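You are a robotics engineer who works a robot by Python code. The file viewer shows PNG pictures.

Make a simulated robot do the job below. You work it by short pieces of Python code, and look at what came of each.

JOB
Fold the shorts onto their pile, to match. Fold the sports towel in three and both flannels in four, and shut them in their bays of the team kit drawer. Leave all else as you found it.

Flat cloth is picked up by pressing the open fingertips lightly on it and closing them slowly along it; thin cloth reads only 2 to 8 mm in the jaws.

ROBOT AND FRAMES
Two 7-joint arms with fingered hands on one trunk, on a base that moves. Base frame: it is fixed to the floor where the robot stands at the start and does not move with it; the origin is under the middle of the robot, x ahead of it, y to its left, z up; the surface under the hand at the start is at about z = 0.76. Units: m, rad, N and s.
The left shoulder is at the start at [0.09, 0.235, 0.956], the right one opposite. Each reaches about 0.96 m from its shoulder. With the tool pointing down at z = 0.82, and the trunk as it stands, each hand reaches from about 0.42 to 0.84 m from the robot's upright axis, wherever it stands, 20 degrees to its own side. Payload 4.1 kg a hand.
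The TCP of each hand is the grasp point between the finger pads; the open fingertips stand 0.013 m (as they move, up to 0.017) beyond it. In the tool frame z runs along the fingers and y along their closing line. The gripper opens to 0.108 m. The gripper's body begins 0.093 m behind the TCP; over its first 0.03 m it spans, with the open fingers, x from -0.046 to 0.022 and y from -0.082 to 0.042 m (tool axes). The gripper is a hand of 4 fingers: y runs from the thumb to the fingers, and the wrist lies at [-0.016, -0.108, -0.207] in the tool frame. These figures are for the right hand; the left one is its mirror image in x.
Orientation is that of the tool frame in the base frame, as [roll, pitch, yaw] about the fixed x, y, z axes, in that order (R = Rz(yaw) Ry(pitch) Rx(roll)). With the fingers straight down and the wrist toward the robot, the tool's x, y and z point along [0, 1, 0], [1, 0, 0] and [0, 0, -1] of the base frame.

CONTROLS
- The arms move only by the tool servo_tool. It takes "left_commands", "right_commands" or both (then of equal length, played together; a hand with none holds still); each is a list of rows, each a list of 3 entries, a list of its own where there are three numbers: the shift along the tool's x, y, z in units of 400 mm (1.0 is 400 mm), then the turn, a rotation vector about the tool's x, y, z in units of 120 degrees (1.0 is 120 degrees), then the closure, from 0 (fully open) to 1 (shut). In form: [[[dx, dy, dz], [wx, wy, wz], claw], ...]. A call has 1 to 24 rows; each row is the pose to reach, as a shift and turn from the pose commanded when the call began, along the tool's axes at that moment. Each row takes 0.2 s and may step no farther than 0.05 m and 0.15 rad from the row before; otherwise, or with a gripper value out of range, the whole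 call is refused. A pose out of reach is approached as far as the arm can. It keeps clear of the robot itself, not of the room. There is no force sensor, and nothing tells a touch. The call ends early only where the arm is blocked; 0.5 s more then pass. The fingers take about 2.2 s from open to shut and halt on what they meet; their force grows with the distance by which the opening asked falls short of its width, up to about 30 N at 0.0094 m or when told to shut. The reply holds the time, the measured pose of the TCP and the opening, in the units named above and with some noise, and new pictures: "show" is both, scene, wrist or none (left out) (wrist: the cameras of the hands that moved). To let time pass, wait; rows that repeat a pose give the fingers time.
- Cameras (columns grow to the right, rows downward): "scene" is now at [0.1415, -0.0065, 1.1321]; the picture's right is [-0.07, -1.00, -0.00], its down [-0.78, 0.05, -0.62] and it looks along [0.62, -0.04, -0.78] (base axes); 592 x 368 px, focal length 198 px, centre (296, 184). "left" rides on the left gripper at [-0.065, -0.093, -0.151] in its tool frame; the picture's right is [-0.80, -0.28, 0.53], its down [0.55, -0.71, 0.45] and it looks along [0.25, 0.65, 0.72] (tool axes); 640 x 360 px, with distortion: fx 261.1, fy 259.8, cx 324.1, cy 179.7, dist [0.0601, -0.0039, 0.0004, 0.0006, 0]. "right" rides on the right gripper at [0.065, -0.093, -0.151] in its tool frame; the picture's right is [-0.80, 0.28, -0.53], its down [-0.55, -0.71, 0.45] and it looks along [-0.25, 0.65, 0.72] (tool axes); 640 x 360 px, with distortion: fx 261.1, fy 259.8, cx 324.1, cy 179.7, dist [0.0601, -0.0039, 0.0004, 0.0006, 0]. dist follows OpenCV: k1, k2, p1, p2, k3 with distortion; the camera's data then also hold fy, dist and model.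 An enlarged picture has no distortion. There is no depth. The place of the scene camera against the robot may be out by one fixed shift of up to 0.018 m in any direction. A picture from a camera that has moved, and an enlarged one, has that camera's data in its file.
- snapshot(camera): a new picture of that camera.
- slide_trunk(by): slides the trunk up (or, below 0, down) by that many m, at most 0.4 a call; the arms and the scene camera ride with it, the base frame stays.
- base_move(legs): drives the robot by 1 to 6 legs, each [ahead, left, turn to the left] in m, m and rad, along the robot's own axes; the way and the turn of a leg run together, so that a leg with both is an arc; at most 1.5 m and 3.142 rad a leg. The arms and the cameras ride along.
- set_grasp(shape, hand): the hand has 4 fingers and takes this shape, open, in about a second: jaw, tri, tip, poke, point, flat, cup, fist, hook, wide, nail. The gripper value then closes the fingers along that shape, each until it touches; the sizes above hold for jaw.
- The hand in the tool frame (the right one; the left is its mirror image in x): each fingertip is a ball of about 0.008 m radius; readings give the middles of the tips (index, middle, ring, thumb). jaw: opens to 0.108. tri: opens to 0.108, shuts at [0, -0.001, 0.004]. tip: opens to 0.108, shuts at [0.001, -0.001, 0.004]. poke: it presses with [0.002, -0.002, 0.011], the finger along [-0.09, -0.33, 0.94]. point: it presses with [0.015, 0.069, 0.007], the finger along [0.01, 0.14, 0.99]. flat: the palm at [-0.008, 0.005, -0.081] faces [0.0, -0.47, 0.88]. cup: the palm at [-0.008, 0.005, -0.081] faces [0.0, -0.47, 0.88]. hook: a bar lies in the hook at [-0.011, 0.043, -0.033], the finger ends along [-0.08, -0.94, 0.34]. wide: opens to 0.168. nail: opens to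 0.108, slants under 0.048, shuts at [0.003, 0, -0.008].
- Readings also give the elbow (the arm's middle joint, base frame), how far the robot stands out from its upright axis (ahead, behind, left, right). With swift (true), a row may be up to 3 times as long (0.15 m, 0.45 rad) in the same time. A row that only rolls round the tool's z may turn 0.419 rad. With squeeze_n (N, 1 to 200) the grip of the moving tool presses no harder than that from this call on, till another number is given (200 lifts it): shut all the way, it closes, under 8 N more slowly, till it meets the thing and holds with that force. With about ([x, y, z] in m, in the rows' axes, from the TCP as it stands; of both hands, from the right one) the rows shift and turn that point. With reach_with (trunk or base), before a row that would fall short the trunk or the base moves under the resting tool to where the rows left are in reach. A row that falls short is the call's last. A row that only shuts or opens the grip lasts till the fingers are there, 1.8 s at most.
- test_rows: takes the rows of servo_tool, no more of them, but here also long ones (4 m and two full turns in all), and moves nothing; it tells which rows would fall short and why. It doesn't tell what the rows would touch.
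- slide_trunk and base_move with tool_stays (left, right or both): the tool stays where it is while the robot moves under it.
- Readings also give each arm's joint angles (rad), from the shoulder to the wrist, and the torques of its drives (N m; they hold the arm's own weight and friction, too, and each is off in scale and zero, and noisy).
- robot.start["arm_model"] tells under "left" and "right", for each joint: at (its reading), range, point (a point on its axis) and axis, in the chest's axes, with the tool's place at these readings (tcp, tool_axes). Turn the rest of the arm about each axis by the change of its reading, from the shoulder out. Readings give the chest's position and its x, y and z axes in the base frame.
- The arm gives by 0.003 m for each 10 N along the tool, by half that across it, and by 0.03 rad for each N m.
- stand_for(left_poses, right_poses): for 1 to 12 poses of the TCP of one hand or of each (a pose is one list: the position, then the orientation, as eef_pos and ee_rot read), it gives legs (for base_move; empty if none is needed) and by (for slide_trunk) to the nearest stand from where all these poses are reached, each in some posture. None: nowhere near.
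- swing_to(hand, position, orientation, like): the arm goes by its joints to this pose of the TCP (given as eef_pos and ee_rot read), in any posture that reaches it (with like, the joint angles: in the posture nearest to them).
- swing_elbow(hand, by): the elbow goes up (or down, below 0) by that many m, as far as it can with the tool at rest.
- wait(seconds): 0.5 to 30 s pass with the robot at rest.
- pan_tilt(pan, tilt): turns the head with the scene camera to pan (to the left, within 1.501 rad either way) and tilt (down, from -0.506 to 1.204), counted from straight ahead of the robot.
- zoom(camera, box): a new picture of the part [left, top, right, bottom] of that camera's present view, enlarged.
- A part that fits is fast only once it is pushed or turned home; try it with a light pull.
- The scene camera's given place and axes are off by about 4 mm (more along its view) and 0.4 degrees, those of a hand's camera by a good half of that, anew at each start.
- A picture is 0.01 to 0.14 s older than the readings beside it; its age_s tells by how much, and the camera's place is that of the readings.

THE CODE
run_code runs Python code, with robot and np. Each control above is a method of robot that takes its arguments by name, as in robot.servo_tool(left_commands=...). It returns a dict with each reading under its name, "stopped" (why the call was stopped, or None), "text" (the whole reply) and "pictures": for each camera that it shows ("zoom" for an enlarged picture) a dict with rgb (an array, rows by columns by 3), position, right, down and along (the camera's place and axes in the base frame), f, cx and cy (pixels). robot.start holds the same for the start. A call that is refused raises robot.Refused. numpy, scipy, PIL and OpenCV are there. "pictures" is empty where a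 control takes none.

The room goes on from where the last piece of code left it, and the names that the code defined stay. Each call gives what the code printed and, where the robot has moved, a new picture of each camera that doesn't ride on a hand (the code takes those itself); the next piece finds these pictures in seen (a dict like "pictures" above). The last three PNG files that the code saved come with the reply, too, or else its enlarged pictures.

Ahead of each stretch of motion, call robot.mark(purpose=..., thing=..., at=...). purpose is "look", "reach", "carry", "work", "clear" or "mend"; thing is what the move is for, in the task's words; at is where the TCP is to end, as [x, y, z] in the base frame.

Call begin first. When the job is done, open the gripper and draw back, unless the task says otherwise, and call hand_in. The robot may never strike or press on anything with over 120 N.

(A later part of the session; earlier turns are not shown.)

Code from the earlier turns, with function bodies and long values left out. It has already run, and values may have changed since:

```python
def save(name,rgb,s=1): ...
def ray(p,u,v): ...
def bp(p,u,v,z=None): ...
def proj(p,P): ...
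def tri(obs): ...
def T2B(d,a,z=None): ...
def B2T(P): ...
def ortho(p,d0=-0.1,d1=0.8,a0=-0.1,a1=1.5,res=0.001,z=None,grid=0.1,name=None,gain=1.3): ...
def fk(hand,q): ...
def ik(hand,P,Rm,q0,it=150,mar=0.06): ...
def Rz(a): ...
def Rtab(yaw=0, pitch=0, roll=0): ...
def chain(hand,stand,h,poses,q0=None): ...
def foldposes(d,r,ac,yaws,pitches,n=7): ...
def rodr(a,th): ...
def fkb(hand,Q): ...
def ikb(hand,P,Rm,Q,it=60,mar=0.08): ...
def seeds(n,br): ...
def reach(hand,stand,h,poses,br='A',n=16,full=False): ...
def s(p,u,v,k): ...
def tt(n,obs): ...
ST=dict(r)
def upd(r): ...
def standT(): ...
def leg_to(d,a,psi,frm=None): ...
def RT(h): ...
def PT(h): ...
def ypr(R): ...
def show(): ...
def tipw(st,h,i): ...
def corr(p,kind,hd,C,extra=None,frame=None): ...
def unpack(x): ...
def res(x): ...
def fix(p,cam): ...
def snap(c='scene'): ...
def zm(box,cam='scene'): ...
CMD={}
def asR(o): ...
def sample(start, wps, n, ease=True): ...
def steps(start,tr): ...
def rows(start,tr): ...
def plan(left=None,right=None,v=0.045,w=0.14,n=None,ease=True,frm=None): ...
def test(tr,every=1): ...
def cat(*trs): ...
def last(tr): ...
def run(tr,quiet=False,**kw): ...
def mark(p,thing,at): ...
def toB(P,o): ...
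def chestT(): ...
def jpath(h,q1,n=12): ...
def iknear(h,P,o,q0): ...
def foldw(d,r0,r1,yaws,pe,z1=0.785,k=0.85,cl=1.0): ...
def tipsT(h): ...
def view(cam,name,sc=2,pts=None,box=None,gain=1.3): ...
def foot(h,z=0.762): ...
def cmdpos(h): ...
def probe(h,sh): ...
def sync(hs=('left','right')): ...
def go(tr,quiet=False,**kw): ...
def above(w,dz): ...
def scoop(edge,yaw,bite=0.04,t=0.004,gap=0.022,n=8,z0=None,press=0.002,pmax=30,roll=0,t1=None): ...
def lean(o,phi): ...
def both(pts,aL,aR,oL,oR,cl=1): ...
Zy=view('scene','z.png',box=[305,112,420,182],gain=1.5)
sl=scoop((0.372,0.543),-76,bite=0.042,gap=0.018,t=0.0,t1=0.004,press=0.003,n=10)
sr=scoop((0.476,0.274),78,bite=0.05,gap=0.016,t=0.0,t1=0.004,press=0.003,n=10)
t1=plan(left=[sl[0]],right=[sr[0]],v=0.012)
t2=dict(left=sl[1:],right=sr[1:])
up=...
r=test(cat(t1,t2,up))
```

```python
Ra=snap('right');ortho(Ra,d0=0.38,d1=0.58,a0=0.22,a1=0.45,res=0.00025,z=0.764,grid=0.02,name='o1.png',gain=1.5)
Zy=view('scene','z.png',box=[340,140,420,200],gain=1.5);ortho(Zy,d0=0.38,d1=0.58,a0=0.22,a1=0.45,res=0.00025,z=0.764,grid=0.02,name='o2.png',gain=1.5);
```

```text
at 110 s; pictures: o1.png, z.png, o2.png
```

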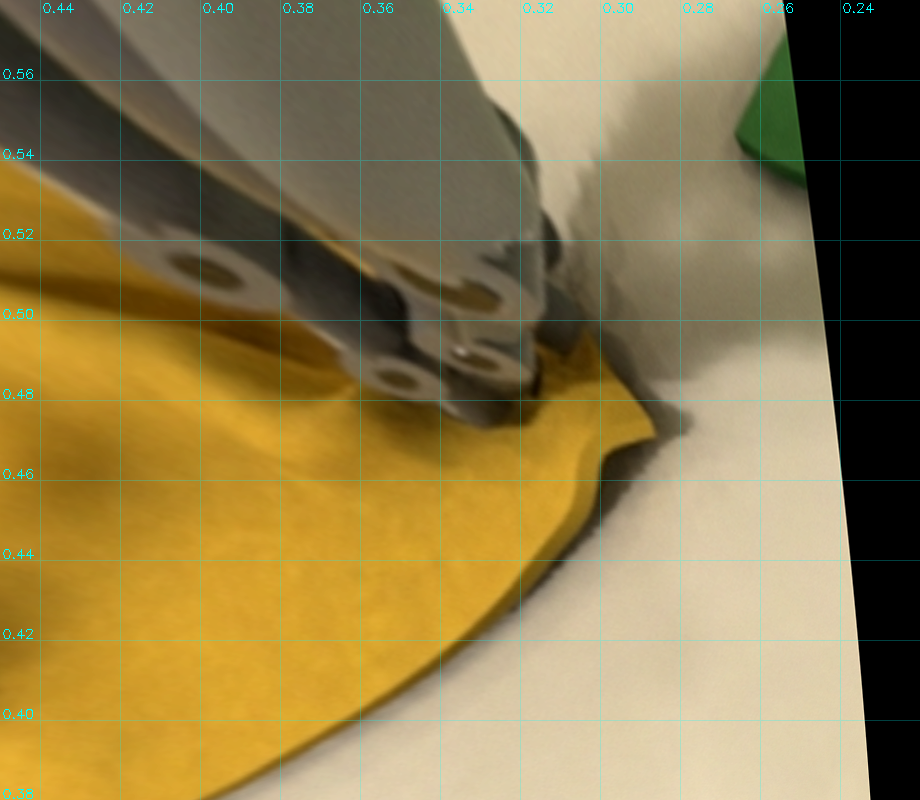

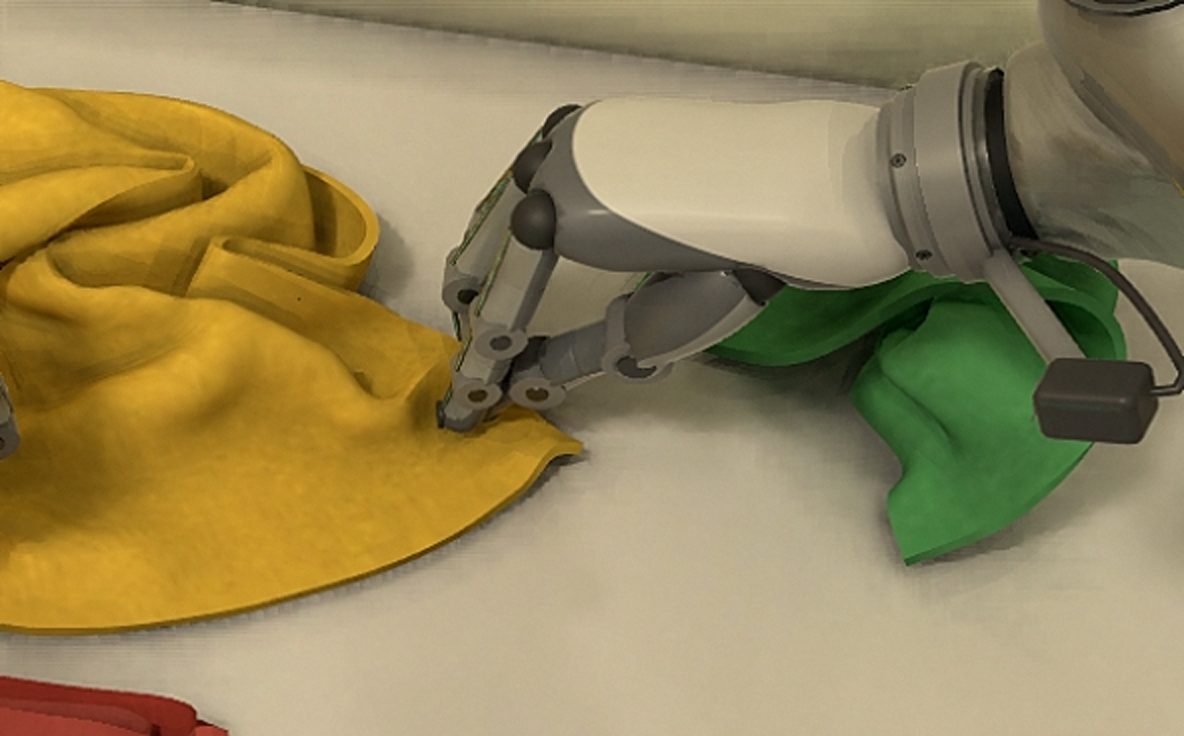

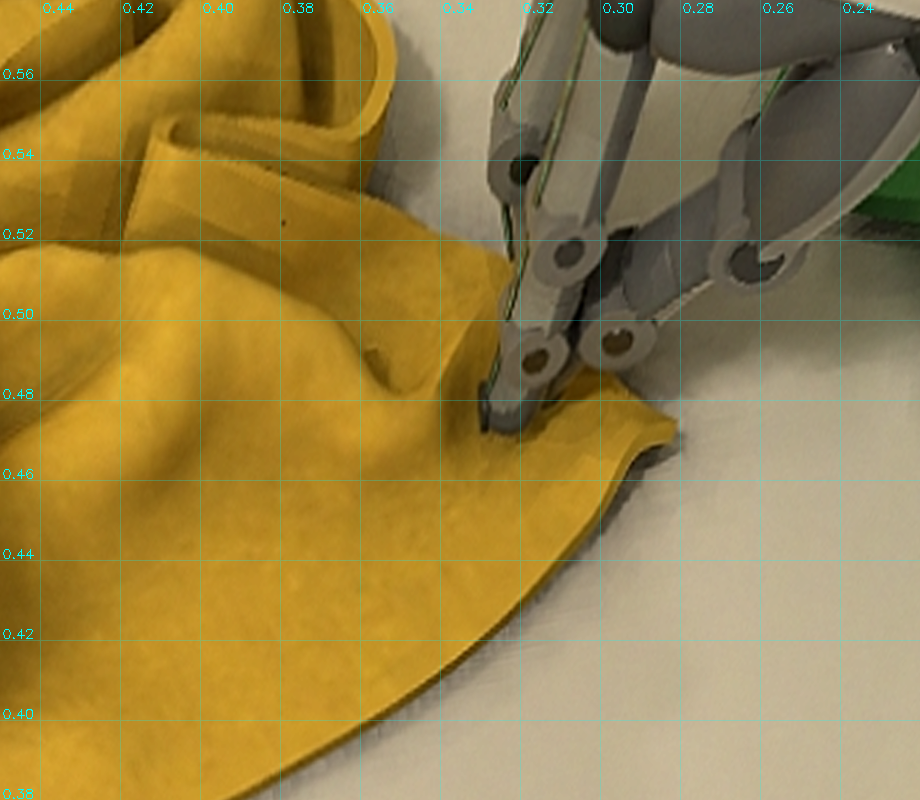

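```python
mark('mend','sports towel',[0.474,0.327,0.773])
sr=scoop((0.452,0.301),48,bite=0.046,gap=0.016,t=0.001,t1=0.004,press=0.003,n=10)
t1=plan(right=[([0.482,0.311,0.788],(74,12,0),0.9),above(sr[0],0.016),sr[0]],n=9)
go(t1);print(np.round(tipsT('right'),4))
go(dict(right=sr[1:]));print(np.round(tipsT('right'),4))
Ra=view('right','r.png',gain=1.4,box=[180,150,440,310])
```

```text
9 rows; err mm {'right': ([-0.1, -0.1, 3.5], 0.2)}
t 112.0 stand [-0.262  0.487 11.883] chest z 1.2449
left [0.3793 0.5122 0.7741] [-76.   14.4  -0.2] w 0.0011 q [ 1.39  0.32 -2.21  1.16  0.72  0.43  0.76] tq [21.6  5.   4.9 -1.8  0.   0.7 -0. ]
right [0.4619 0.3119 0.7745] [47.9  2.   0.1] w 0.0418 q [ 0.42  0.7  -0.45  1.56  0.94 -0.98 -0.22] tq [16.9  9.8  6.2  6.7 -0.6  0.4  0.1]
[[0.4747 0.3378 0.7718]
 [0.4886 0.3266 0.7728]
 [0.5029 0.3152 0.7756]
 [0.4439 0.2881 0.7701]]
12 rows; err mm {'right': ([1.8, 0.4, 1.3], 0.2)}
t 115.6 stand [-0.262  0.487 11.883] chest z 1.2448
left [0.3795 0.5123 0.7741] [-76.   14.4  -0.3] w 0.001 q [ 1.39  0.32 -2.21  1.17  0.72  0.43  0.76] tq [21.9  5.3  5.4 -1.5  0.   0.5 -0.1]
right [0.4775 0.3276 0.7737] [47.9 14.6  0.1] w 0.0007 q [ 0.36  0.66 -0.38  1.54  1.02 -0.76 -0.36] tq [18.1 11.3  7.   8.  -0.6  0.8  0.2]
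[[0.4763 0.3427 0.7722]
 [0.4851 0.3204 0.7741]
 [0.5001 0.3124 0.7737]
 [0.4789 0.3346 0.7782]]
at 116 s; pictures: scene, r.png
```

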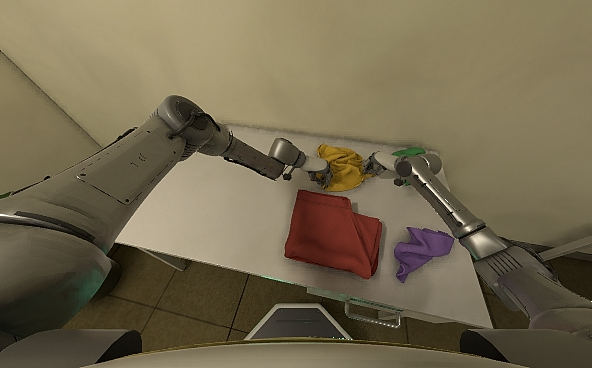

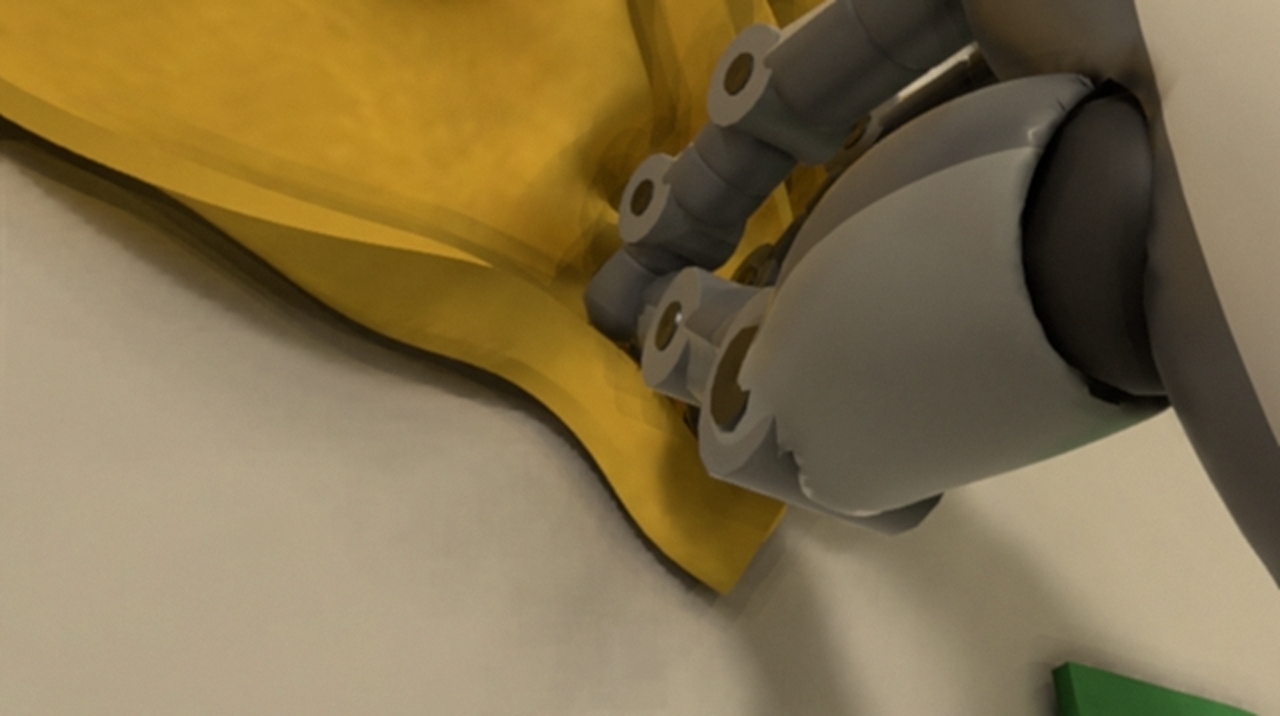

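```python
mark('carry','sports towel',[0.33,0.58,1.3])
go(plan(left=[([0.383,0.510,0.805],(-76,14,0),1)],right=[([0.474,0.329,0.805],(48,14,0),1)],v=0.01))
print(ST['left_fingertips'],ST['right_fingertips'])
La=view('left','l.png',gain=1.4);Ra=view('right','r.png',gain=1.4);Zy=view('scene','z.png',box=[295,130,420,205],gain=1.5)
```

```text
5 rows; err mm {'left': ([1.4, -0.6, -0.8], 0.2), 'right': ([0.9, -0.5, 1.3], 0.1)}
t 117.1 stand [-0.262  0.487 11.883] chest z 1.2448
left [0.3844 0.5094 0.8042] [-76.   13.8  -0.1] w 0.001 q [ 1.46  0.35 -2.21  1.23  0.72  0.4   0.8 ] tq [23.6  5.7  6.2 -2.5  0.1  1.  -0. ]
right [0.4749 0.3285 0.8063] [48.  14.1  0.1] w 0.0 q [ 0.36  0.7  -0.37  1.63  0.99 -0.83 -0.27] tq [18.7 12.2  7.2  7.6 -0.6  0.8  0.2]
[[-0.0112, 0.013, 0.0046], [0.0107, 0.0079, 0.004], [0.0273, 0.0039, -0.0003], [-0.0029, 0.0009, 0.0008]] [[0.0101, 0.0113, 0.0053], [-0.0109, -0.0018, -0.001], [-0.027, 0.0038, 0.001], [0.0038, 0.0069, -0.0026]]
at 117 s; pictures: scene, l.png, r.png, z.png
```

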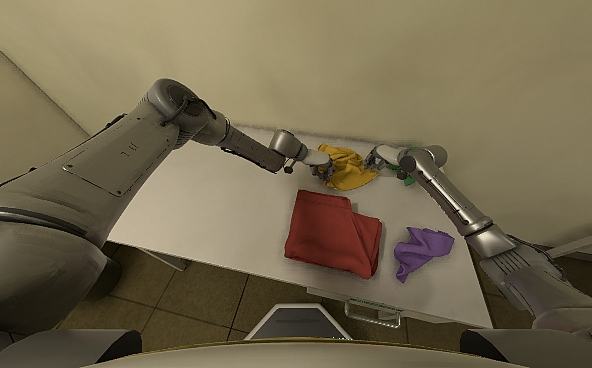

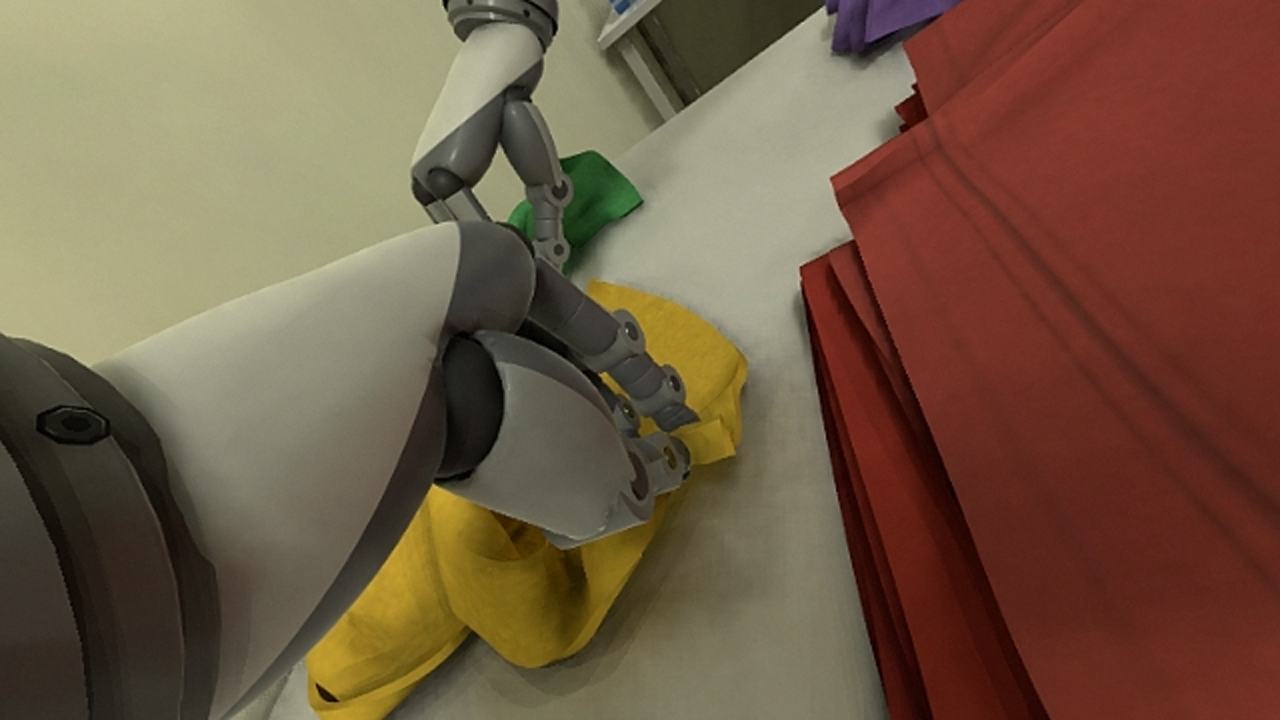

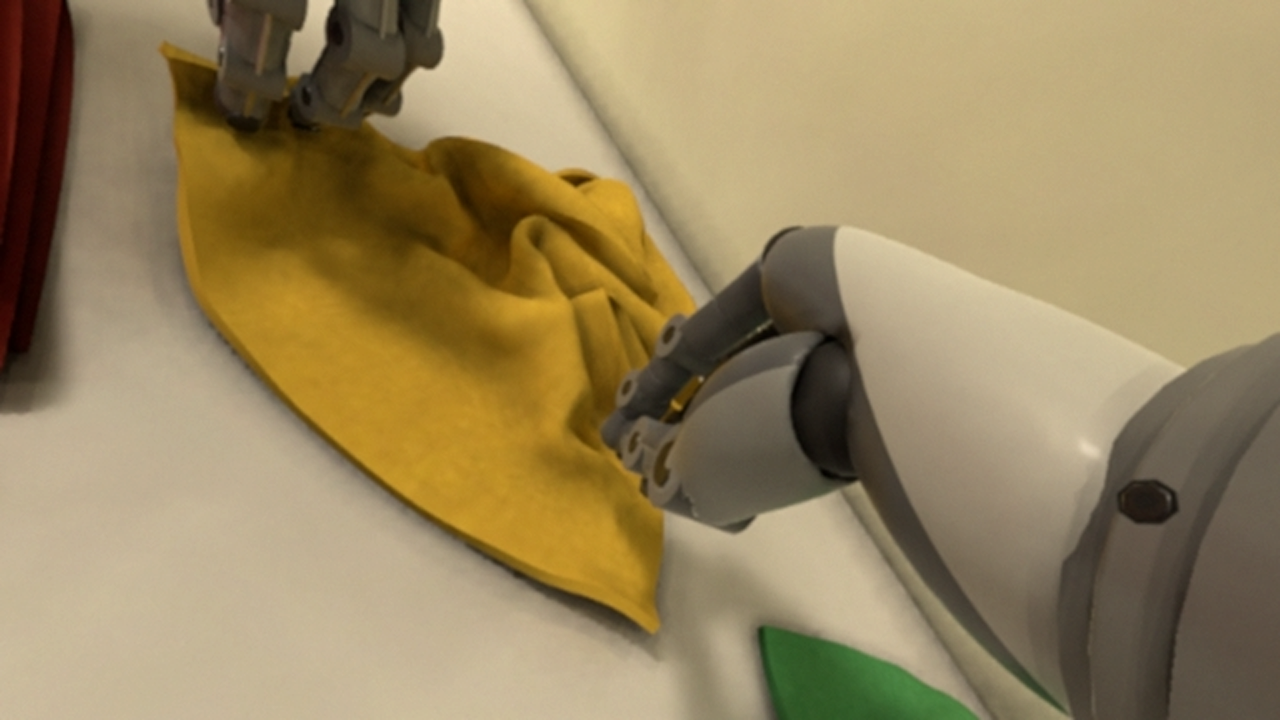

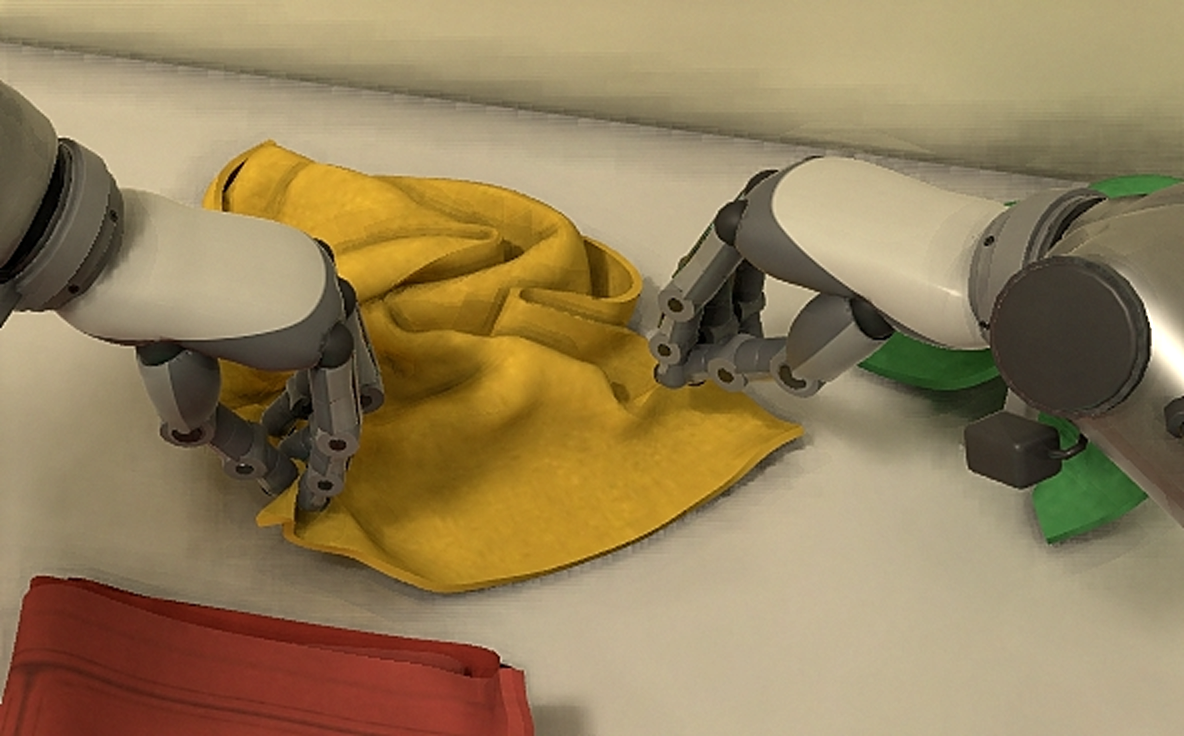

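```python
Ra=snap('right');ortho(Ra,d0=0.38,d1=0.58,a0=0.22,a1=0.45,res=0.0003,z=0.763,grid=0.02,name='o1.png',gain=1.5)
def drag(tp,yaw,span=0.055,z=0.7715,n=9,frac=1.0,pitch=0,roll=0):
    # thumb pins at tp; the fingers start 'span' away and draw the cloth in (frac=1: thumb fixed, 0.5: both move, 0: fingers fixed)
    u=np.array([np.cos(np.radians(yaw)),np.sin(np.radians(yaw))]);o=[];s0=span/2
    for s_ in np.linspace(s0,0.009,n+1):
        xy=np.array(tp)+u*(s0+(1-2*frac)*(s0-s_))
        o.append((np.array([xy[0],xy[1],z]),Rtab(yaw,pitch,roll),float(np.clip(1-(2*s_-0.016)/0.108,0,1))))
    return o+[(o[-1][0],o[-1][1],1.0)]*2
```

```text
at 117 s; pictures: o1.png
```

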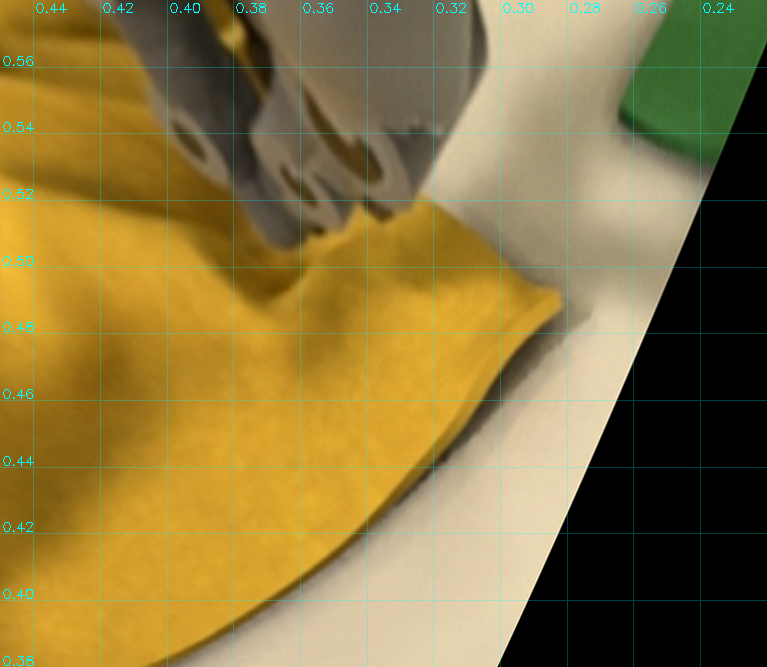

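```python
mark('mend','sports towel',[0.481,0.31,0.772])
sr=drag((0.477,0.302),68,span=0.058,z=0.7715)
go(plan(right=[above(sr[0],0.015),sr[0]],n=7));print(np.round(tipsT('right'),4))
go(dict(right=sr[1:]));print(np.round(tipsT('right'),4))
Ra=view('right','r0.png',gain=1.4,box=[180,150,440,310])
mark('carry','sports towel',[0.33,0.58,1.3])
go(plan(right=[above(sr[-1],0.033)],v=0.01));print(ST['right_fingertips'])
Ra=view('right','r.png',gain=1.4);Zy=view('scene','z.png',box=[295,130,420,205],gain=1.5)
```

```text
7 rows; err mm {'right': ([0.3, -0.4, 5.0], 0.4)}
t 119.0 stand [-0.262  0.487 11.883] chest z 1.2441
left [0.3825 0.5092 0.805 ] [-76.   13.8  -0.1] w 0.001 q [ 1.46  0.34 -2.21  1.23  0.72  0.4   0.8 ] tq [23.9  6.6  6.1 -2.4  0.2  1.  -0.1]
right [0.4882 0.3285 0.7765] [68.   0.4  0.1] w 0.0384 q [ 0.62  0.7  -0.53  1.3   1.29 -1.06 -0.7 ] tq [19.1 10.2  5.6  5.2 -0.3  0.2  0.1]
[[0.4908 0.3557 0.7737]
 [0.5079 0.35   0.7728]
 [0.5248 0.345  0.7769]
 [0.4799 0.3033 0.7734]]
11 rows; err mm {'right': ([1.0, 1.5, 4.1], 0.3)}
t 122.5 stand [-0.262  0.487 11.883] chest z 1.244
left [0.3827 0.5095 0.8047] [-76.   13.8  -0.1] w 0.001 q [ 1.46  0.34 -2.21  1.23  0.72  0.4   0.8 ] tq [24.1  6.4  7.  -2.7  0.2  1.   0. ]
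right [0.4814 0.3118 0.7756] [67.9  0.3  0. ] w 0.0001 q [ 0.59  0.73 -0.52  1.33  1.31 -1.06 -0.72] tq [16.8 11.2  4.4  4.1 -0.7 -0.4  0.1]
[[0.4751 0.3207 0.7712]
 [0.4902 0.3099 0.771 ]
 [0.5065 0.3015 0.7747]
 [0.4784 0.3089 0.7702]]
5 rows; err mm {'right': ([0.1, 0.1, 0.5], 0.2)}
t 124.0 stand [-0.262  0.487 11.883] chest z 1.2445
left [0.3829 0.5094 0.8047] [-75.9  13.8  -0.2] w 0.001 q [ 1.46  0.35 -2.2   1.24  0.72  0.4   0.8 ] tq [24.6  7.   6.2 -2.3  0.2  0.9 -0.1]
right [0.4804 0.3104 0.805 ] [67.9  0.   0.1] w 0.0001 q [ 0.59  0.77 -0.5   1.41  1.31 -1.1  -0.65] tq [22.6 12.   8.1  6.  -0.3  0.6  0.1]
[[0.0097, 0.0081, 0.006], [-0.0102, -0.0033, -0.0001], [-0.0265, 0.0041, 0.0005], [0.0029, 0.003, 0.0017]]
at 126 s; pictures: scene, r0.png, r.png, z.png
```

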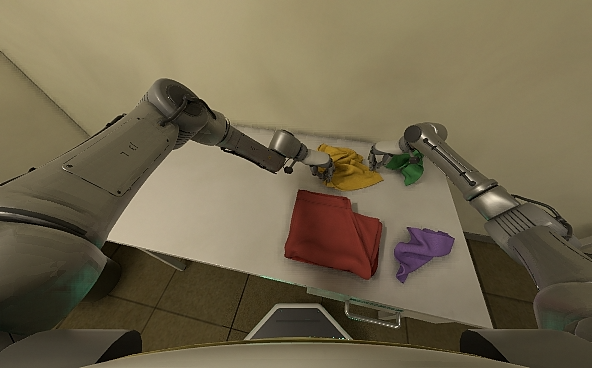

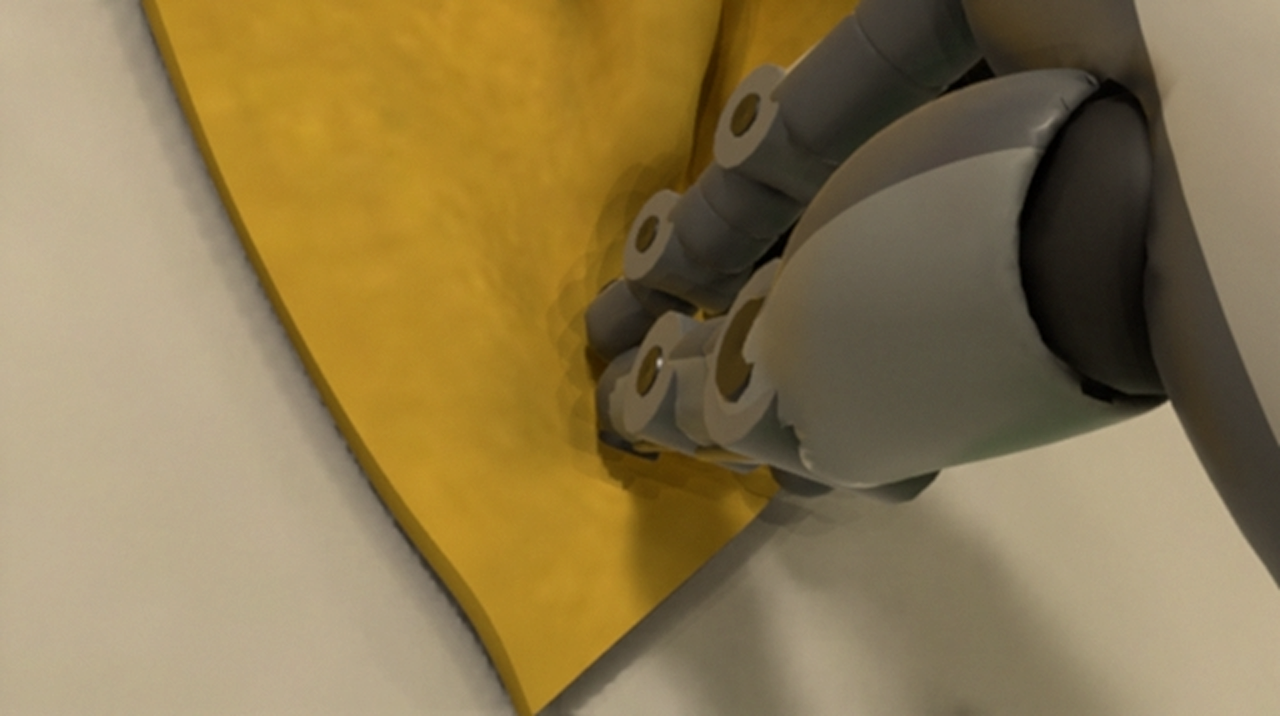

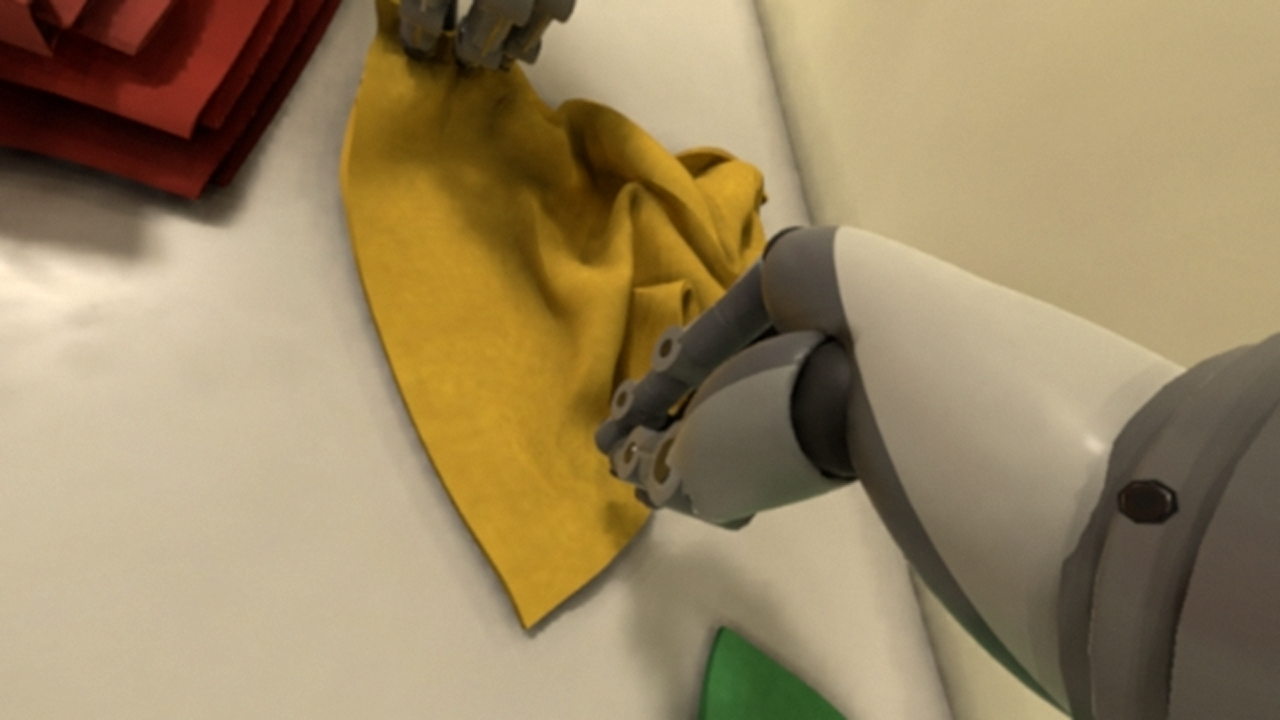

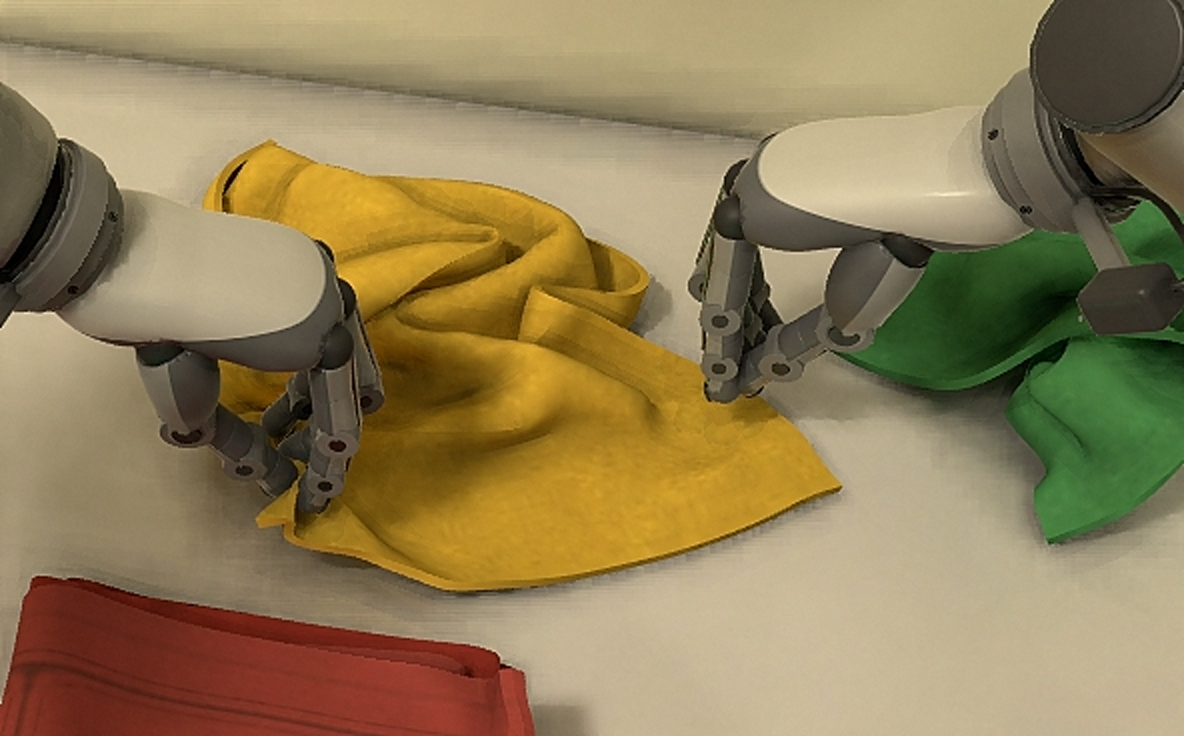

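```python
ortho(Ra,d0=0.36,d1=0.58,a0=0.22,a1=0.47,res=0.0003,z=0.763,grid=0.02,name='o1.png',gain=1.5)
ortho(Zy,d0=0.36,d1=0.58,a0=0.22,a1=0.47,res=0.0003,z=0.763,grid=0.02,name='o2.png',gain=1.5);
```

```text
at 126 s; pictures: o1.png, o2.png
```

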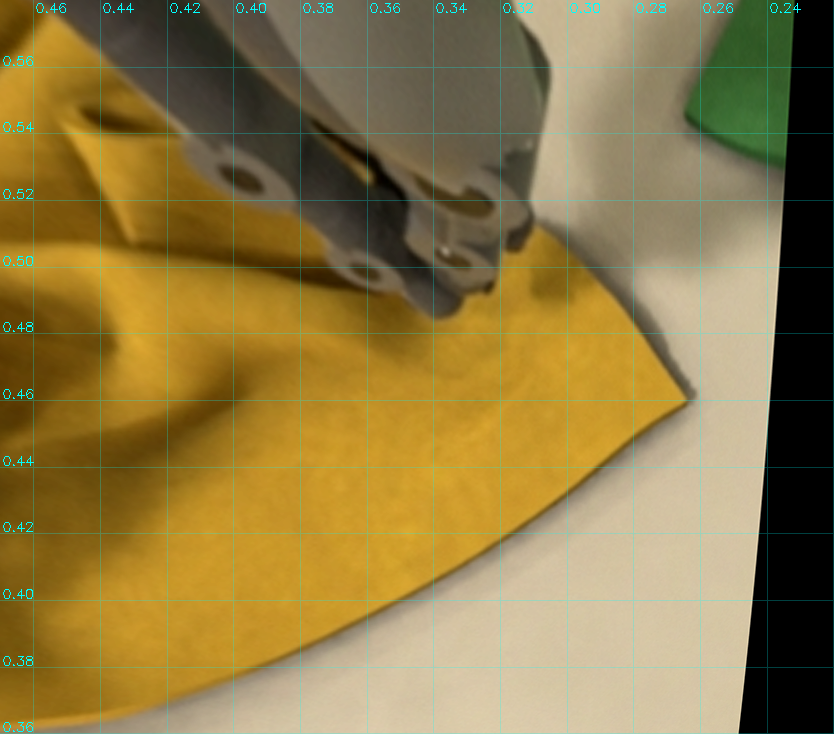

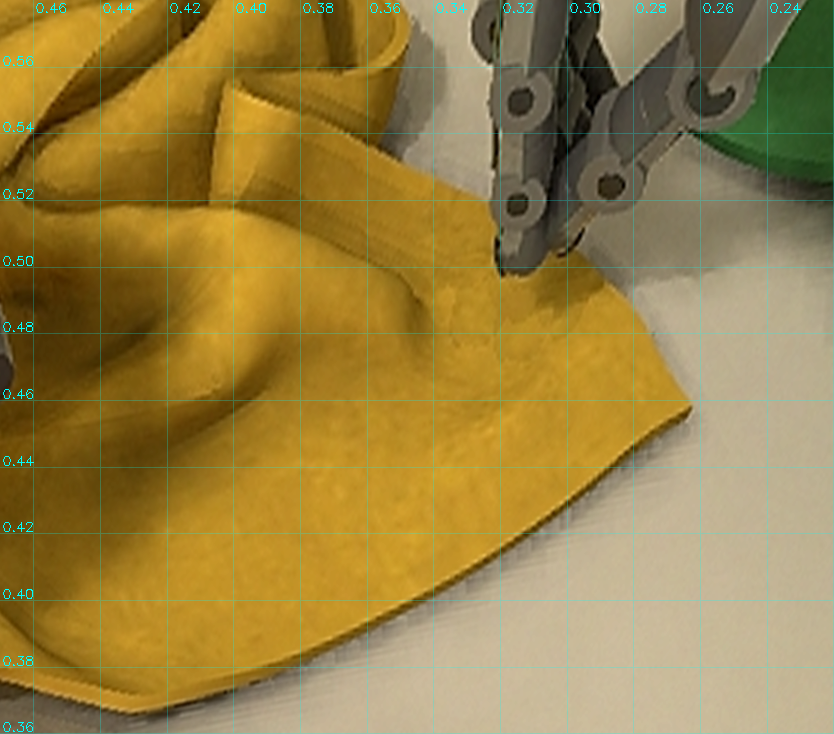

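```python
mark('mend','sports towel',[0.48,0.318,0.773])
sr=scoop((0.446,0.280),48,bite=0.062,gap=0.014,t=0.004,t1=0.006,press=0.0035,n=12)
go(plan(right=[above(sr[0],0.014),sr[0]],n=7));print(np.round(tipsT('right'),4))
go(dict(right=sr[1:9]));print(np.round(tipsT('right'),4))
Ra=view('right','r0.png',gain=1.4,box=[180,150,440,330]);Zy=view('scene','z.png',box=[345,145,415,195],gain=1.5)
```

```text
7 rows; err mm {'right': ([1.4, 0.8, 4.8], 0.2)}
t 128.7 stand [-0.262  0.487 11.883] chest z 1.2456
left [0.3824 0.5091 0.8033] [-76.   13.8  -0.1] w 0.001 q [ 1.46  0.34 -2.21  1.23  0.72  0.4   0.8 ] tq [24.1  6.   6.5 -3.1  0.2  0.9 -0. ]
right [0.4633 0.2985 0.7768] [48.1  3.8 -0.2] w 0.0411 q [ 0.4   0.74 -0.45  1.56  1.   -0.92 -0.25] tq [14.8 10.9  4.9  4.7 -0.7 -0.1  0.2]
[[0.4772 0.3275 0.7737]
 [0.4916 0.3157 0.7736]
 [0.5054 0.3037 0.7784]
 [0.4464 0.2767 0.7719]]
8 rows; err mm {'right': ([0.8, -0.1, 1.6], 0.1)}
t 131.4 stand [-0.262  0.487 11.883] chest z 1.2439
left [0.3827 0.5091 0.8034] [-75.9  13.8  -0.2] w 0.001 q [ 1.46  0.34 -2.21  1.23  0.72  0.4   0.8 ] tq [24.4  6.8  7.3 -1.7  0.2  0.8  0. ]
right [0.4751 0.3113 0.7742] [48.   9.4  0.1] w 0.0228 q [ 0.39  0.71 -0.43  1.54  1.02 -0.83 -0.3 ] tq [17.  10.5  6.   6.1 -0.5  0.5  0.1]
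[[0.4797 0.3276 0.7741]
 [0.4954 0.3188 0.7736]
 [0.5075 0.3047 0.7771]
 [0.4668 0.3044 0.7736]]
at 132 s; pictures: scene, r0.png, z.png
```

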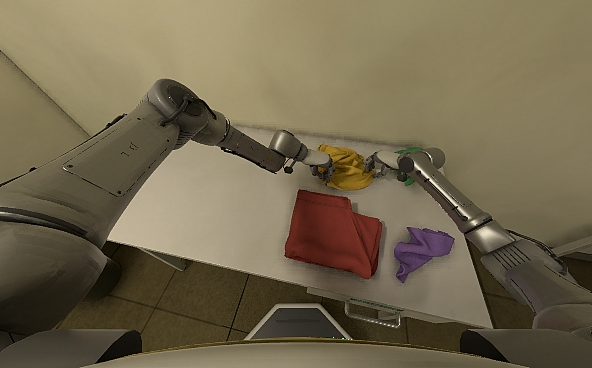

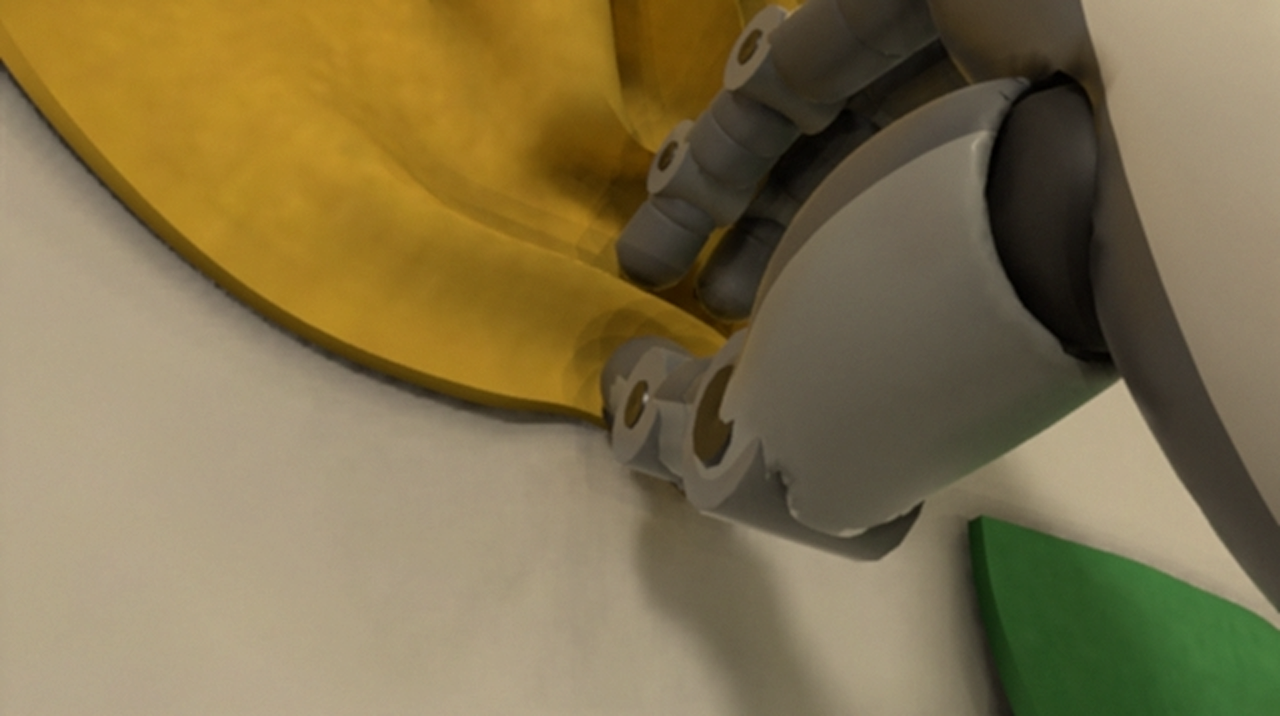

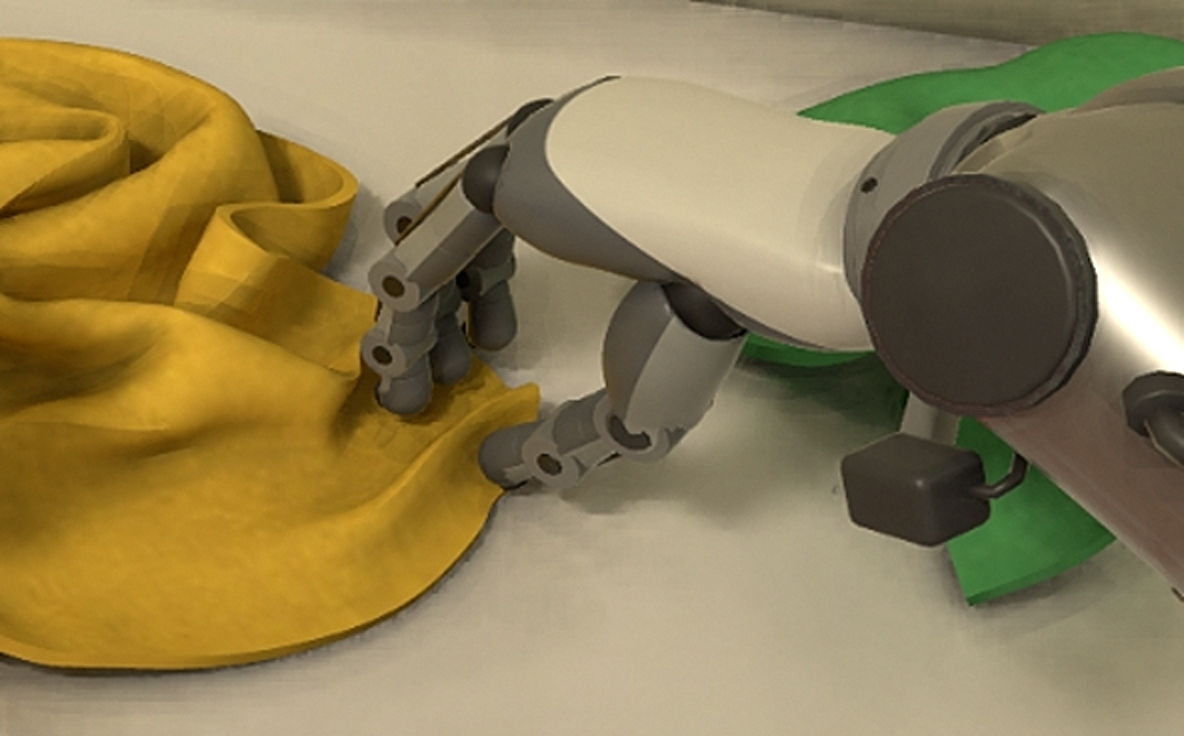

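```python
P=CMD['right'][0].copy();P[2]=0.7712
tr=plan(right=[(P,(48,7,0),1.0)],n=6,ease=False);tr['right'][0]=(P,tr['right'][0][1],tr['right'][0][2]);tr['right']=[(P,R,c) for p,R,c in tr['right']]+[tr['right'][-1]]
go(tr);print(np.round(tipsT('right'),4))
mark('carry','sports towel',[0.33,0.58,1.3])
go(plan(right=[above(CMD['right'],0.033)],v=0.01));print(ST['right_fingertips'])
Ra=view('right','r.png',gain=1.4);Zy=view('scene','z.png',box=[295,130,420,205],gain=1.5)
```

```text
7 rows; err mm {'right': ([1.1, -0.1, 1.5], 0.3)}
t 133.8 stand [-0.262  0.487 11.883] chest z 1.244
left [0.3835 0.5079 0.8031] [-75.9  13.8  -0.2] w 0.001 q [ 1.46  0.35 -2.21  1.23  0.72  0.4   0.8 ] tq [23.9  6.4  7.4 -1.6  0.2  0.9 -0.1]
right [0.4754 0.3113 0.7727] [48.1  7.2 -0.2] w 0.0056 q [ 0.41  0.71 -0.44  1.53  1.   -0.86 -0.28] tq [15.6 11.2  6.1  6.1 -0.6  0.2  0.2]
[[0.4735 0.3272 0.7714]
 [0.4899 0.3127 0.7716]
 [0.499  0.2977 0.7729]
 [0.4716 0.31   0.7726]]
5 rows; err mm {'right': ([0.9, -0.9, 1.3], 0.1)}
t 135.3 stand [-0.262  0.487 11.883] chest z 1.2443
left [0.3838 0.5077 0.8028] [-75.9  13.8  -0.2] w 0.001 q [ 1.46  0.35 -2.21  1.24  0.72  0.4   0.8 ] tq [23.9  7.   6.8 -2.2  0.2  0.9 -0. ]
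right [0.4752 0.3105 0.8055] [48.   7.1 -0.1] w 0.0 q [ 0.42  0.75 -0.43  1.6   1.   -0.92 -0.22] tq [19.9 12.5  7.6  7.  -0.7  0.8  0.2]
[[0.0123, 0.0089, 0.0039], [-0.0092, 0.0096, 0.004], [-0.0266, 0.0024, 0.0005], [0.0022, -0.0023, 0.0016]]
at 135 s; pictures: scene, r.png, z.png
```

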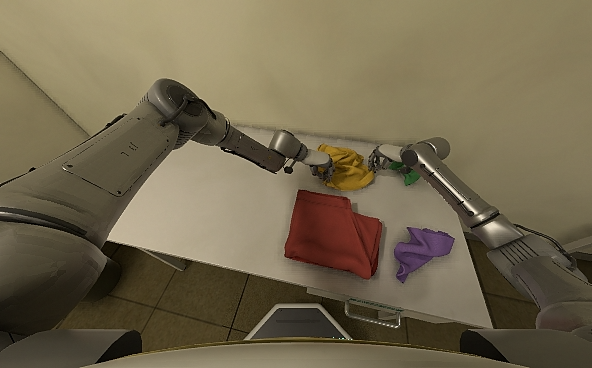

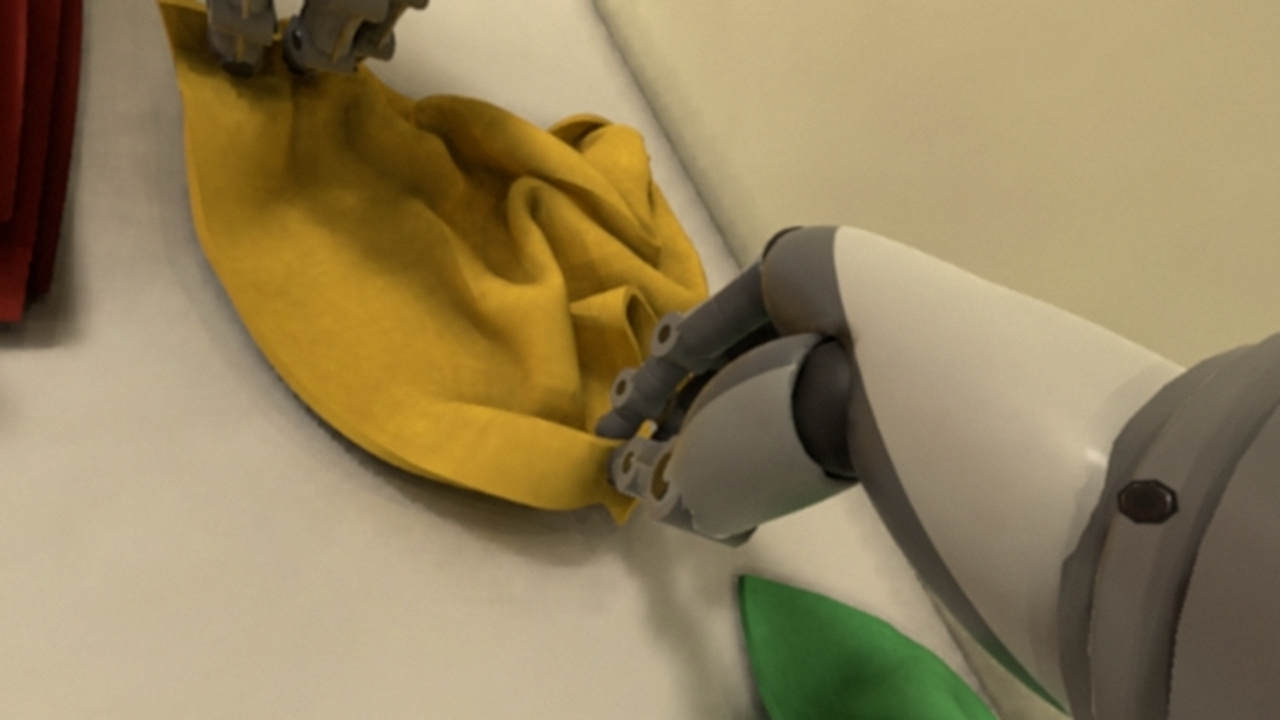

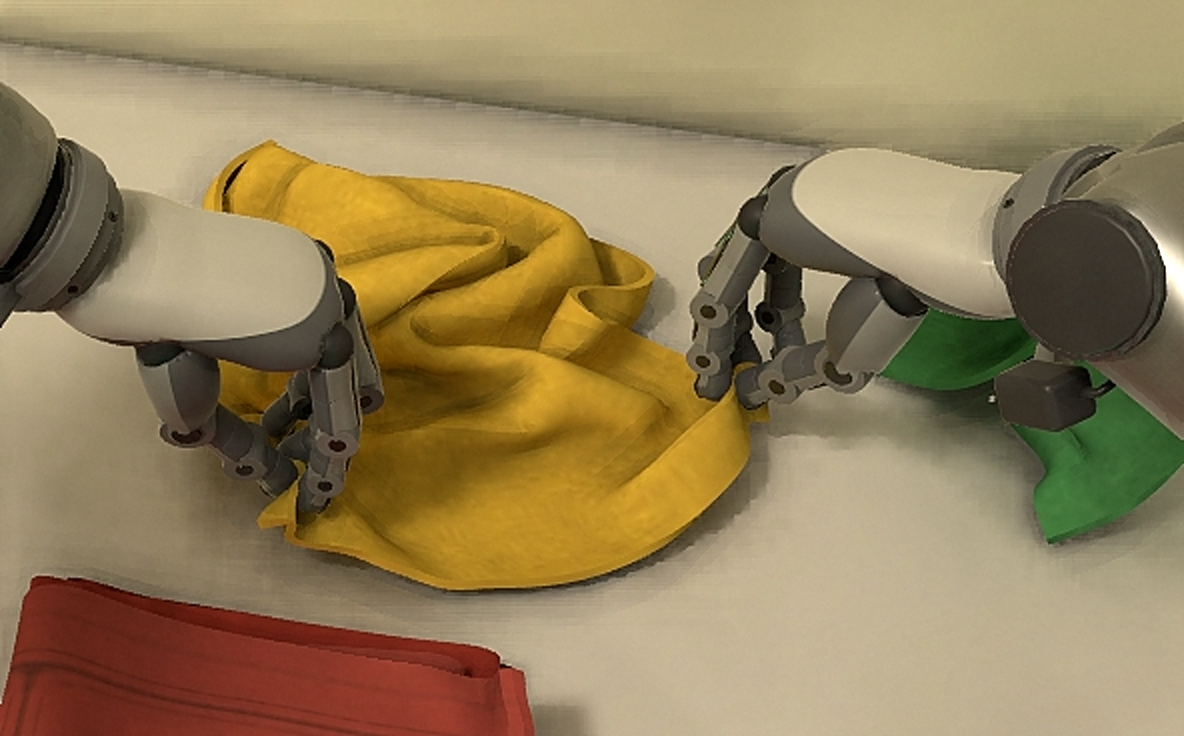

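```python
mark('carry','sports towel',[0.39,0.56,1.36])
up=plan(left=[([0.395,0.535,0.90],(-74,14,0),1),([0.40,0.555,1.12],(-68,14,0),1),([0.385,0.565,1.36],(-62,20,0),1)],right=[([0.465,0.308,0.90],(46,7,0),1),([0.45,0.312,1.12],(42,10,0),1),([0.43,0.318,1.36],(40,16,0),1)],v=0.03)
go(up)
La=view('left','l.png',gain=1.4);Ra=view('right','r.png',gain=1.4);Zy=view('scene','z.png',box=[200,0,480,230],gain=1.5)
```

```text
21 rows; err mm {'left': ([0.7, 0.3, -1.9], 0.1), 'right': ([0.4, 0.7, 1.2], 0.2)}
t 140.9 stand [-0.262  0.487 11.883] chest z 1.2465
left [0.3857 0.5653 1.3581] [-62.   19.9   0. ] w 0.0005 q [ 2.34  0.83 -2.26  1.49  0.37  0.64  1.81] tq [20.6  5.2  6.4 -7.4  1.2 -0.3 -0.1]
right [0.4304 0.3187 1.3612] [40.1 16.1  0.1] w 0.0 q [ 1.13  1.11 -0.15  1.92  1.38 -1.61  0.39] tq [20.6 11.   7.3  1.2 -1.   0.9  0.2]
at 143 s; pictures: scene, l.png, r.png, z.png
```

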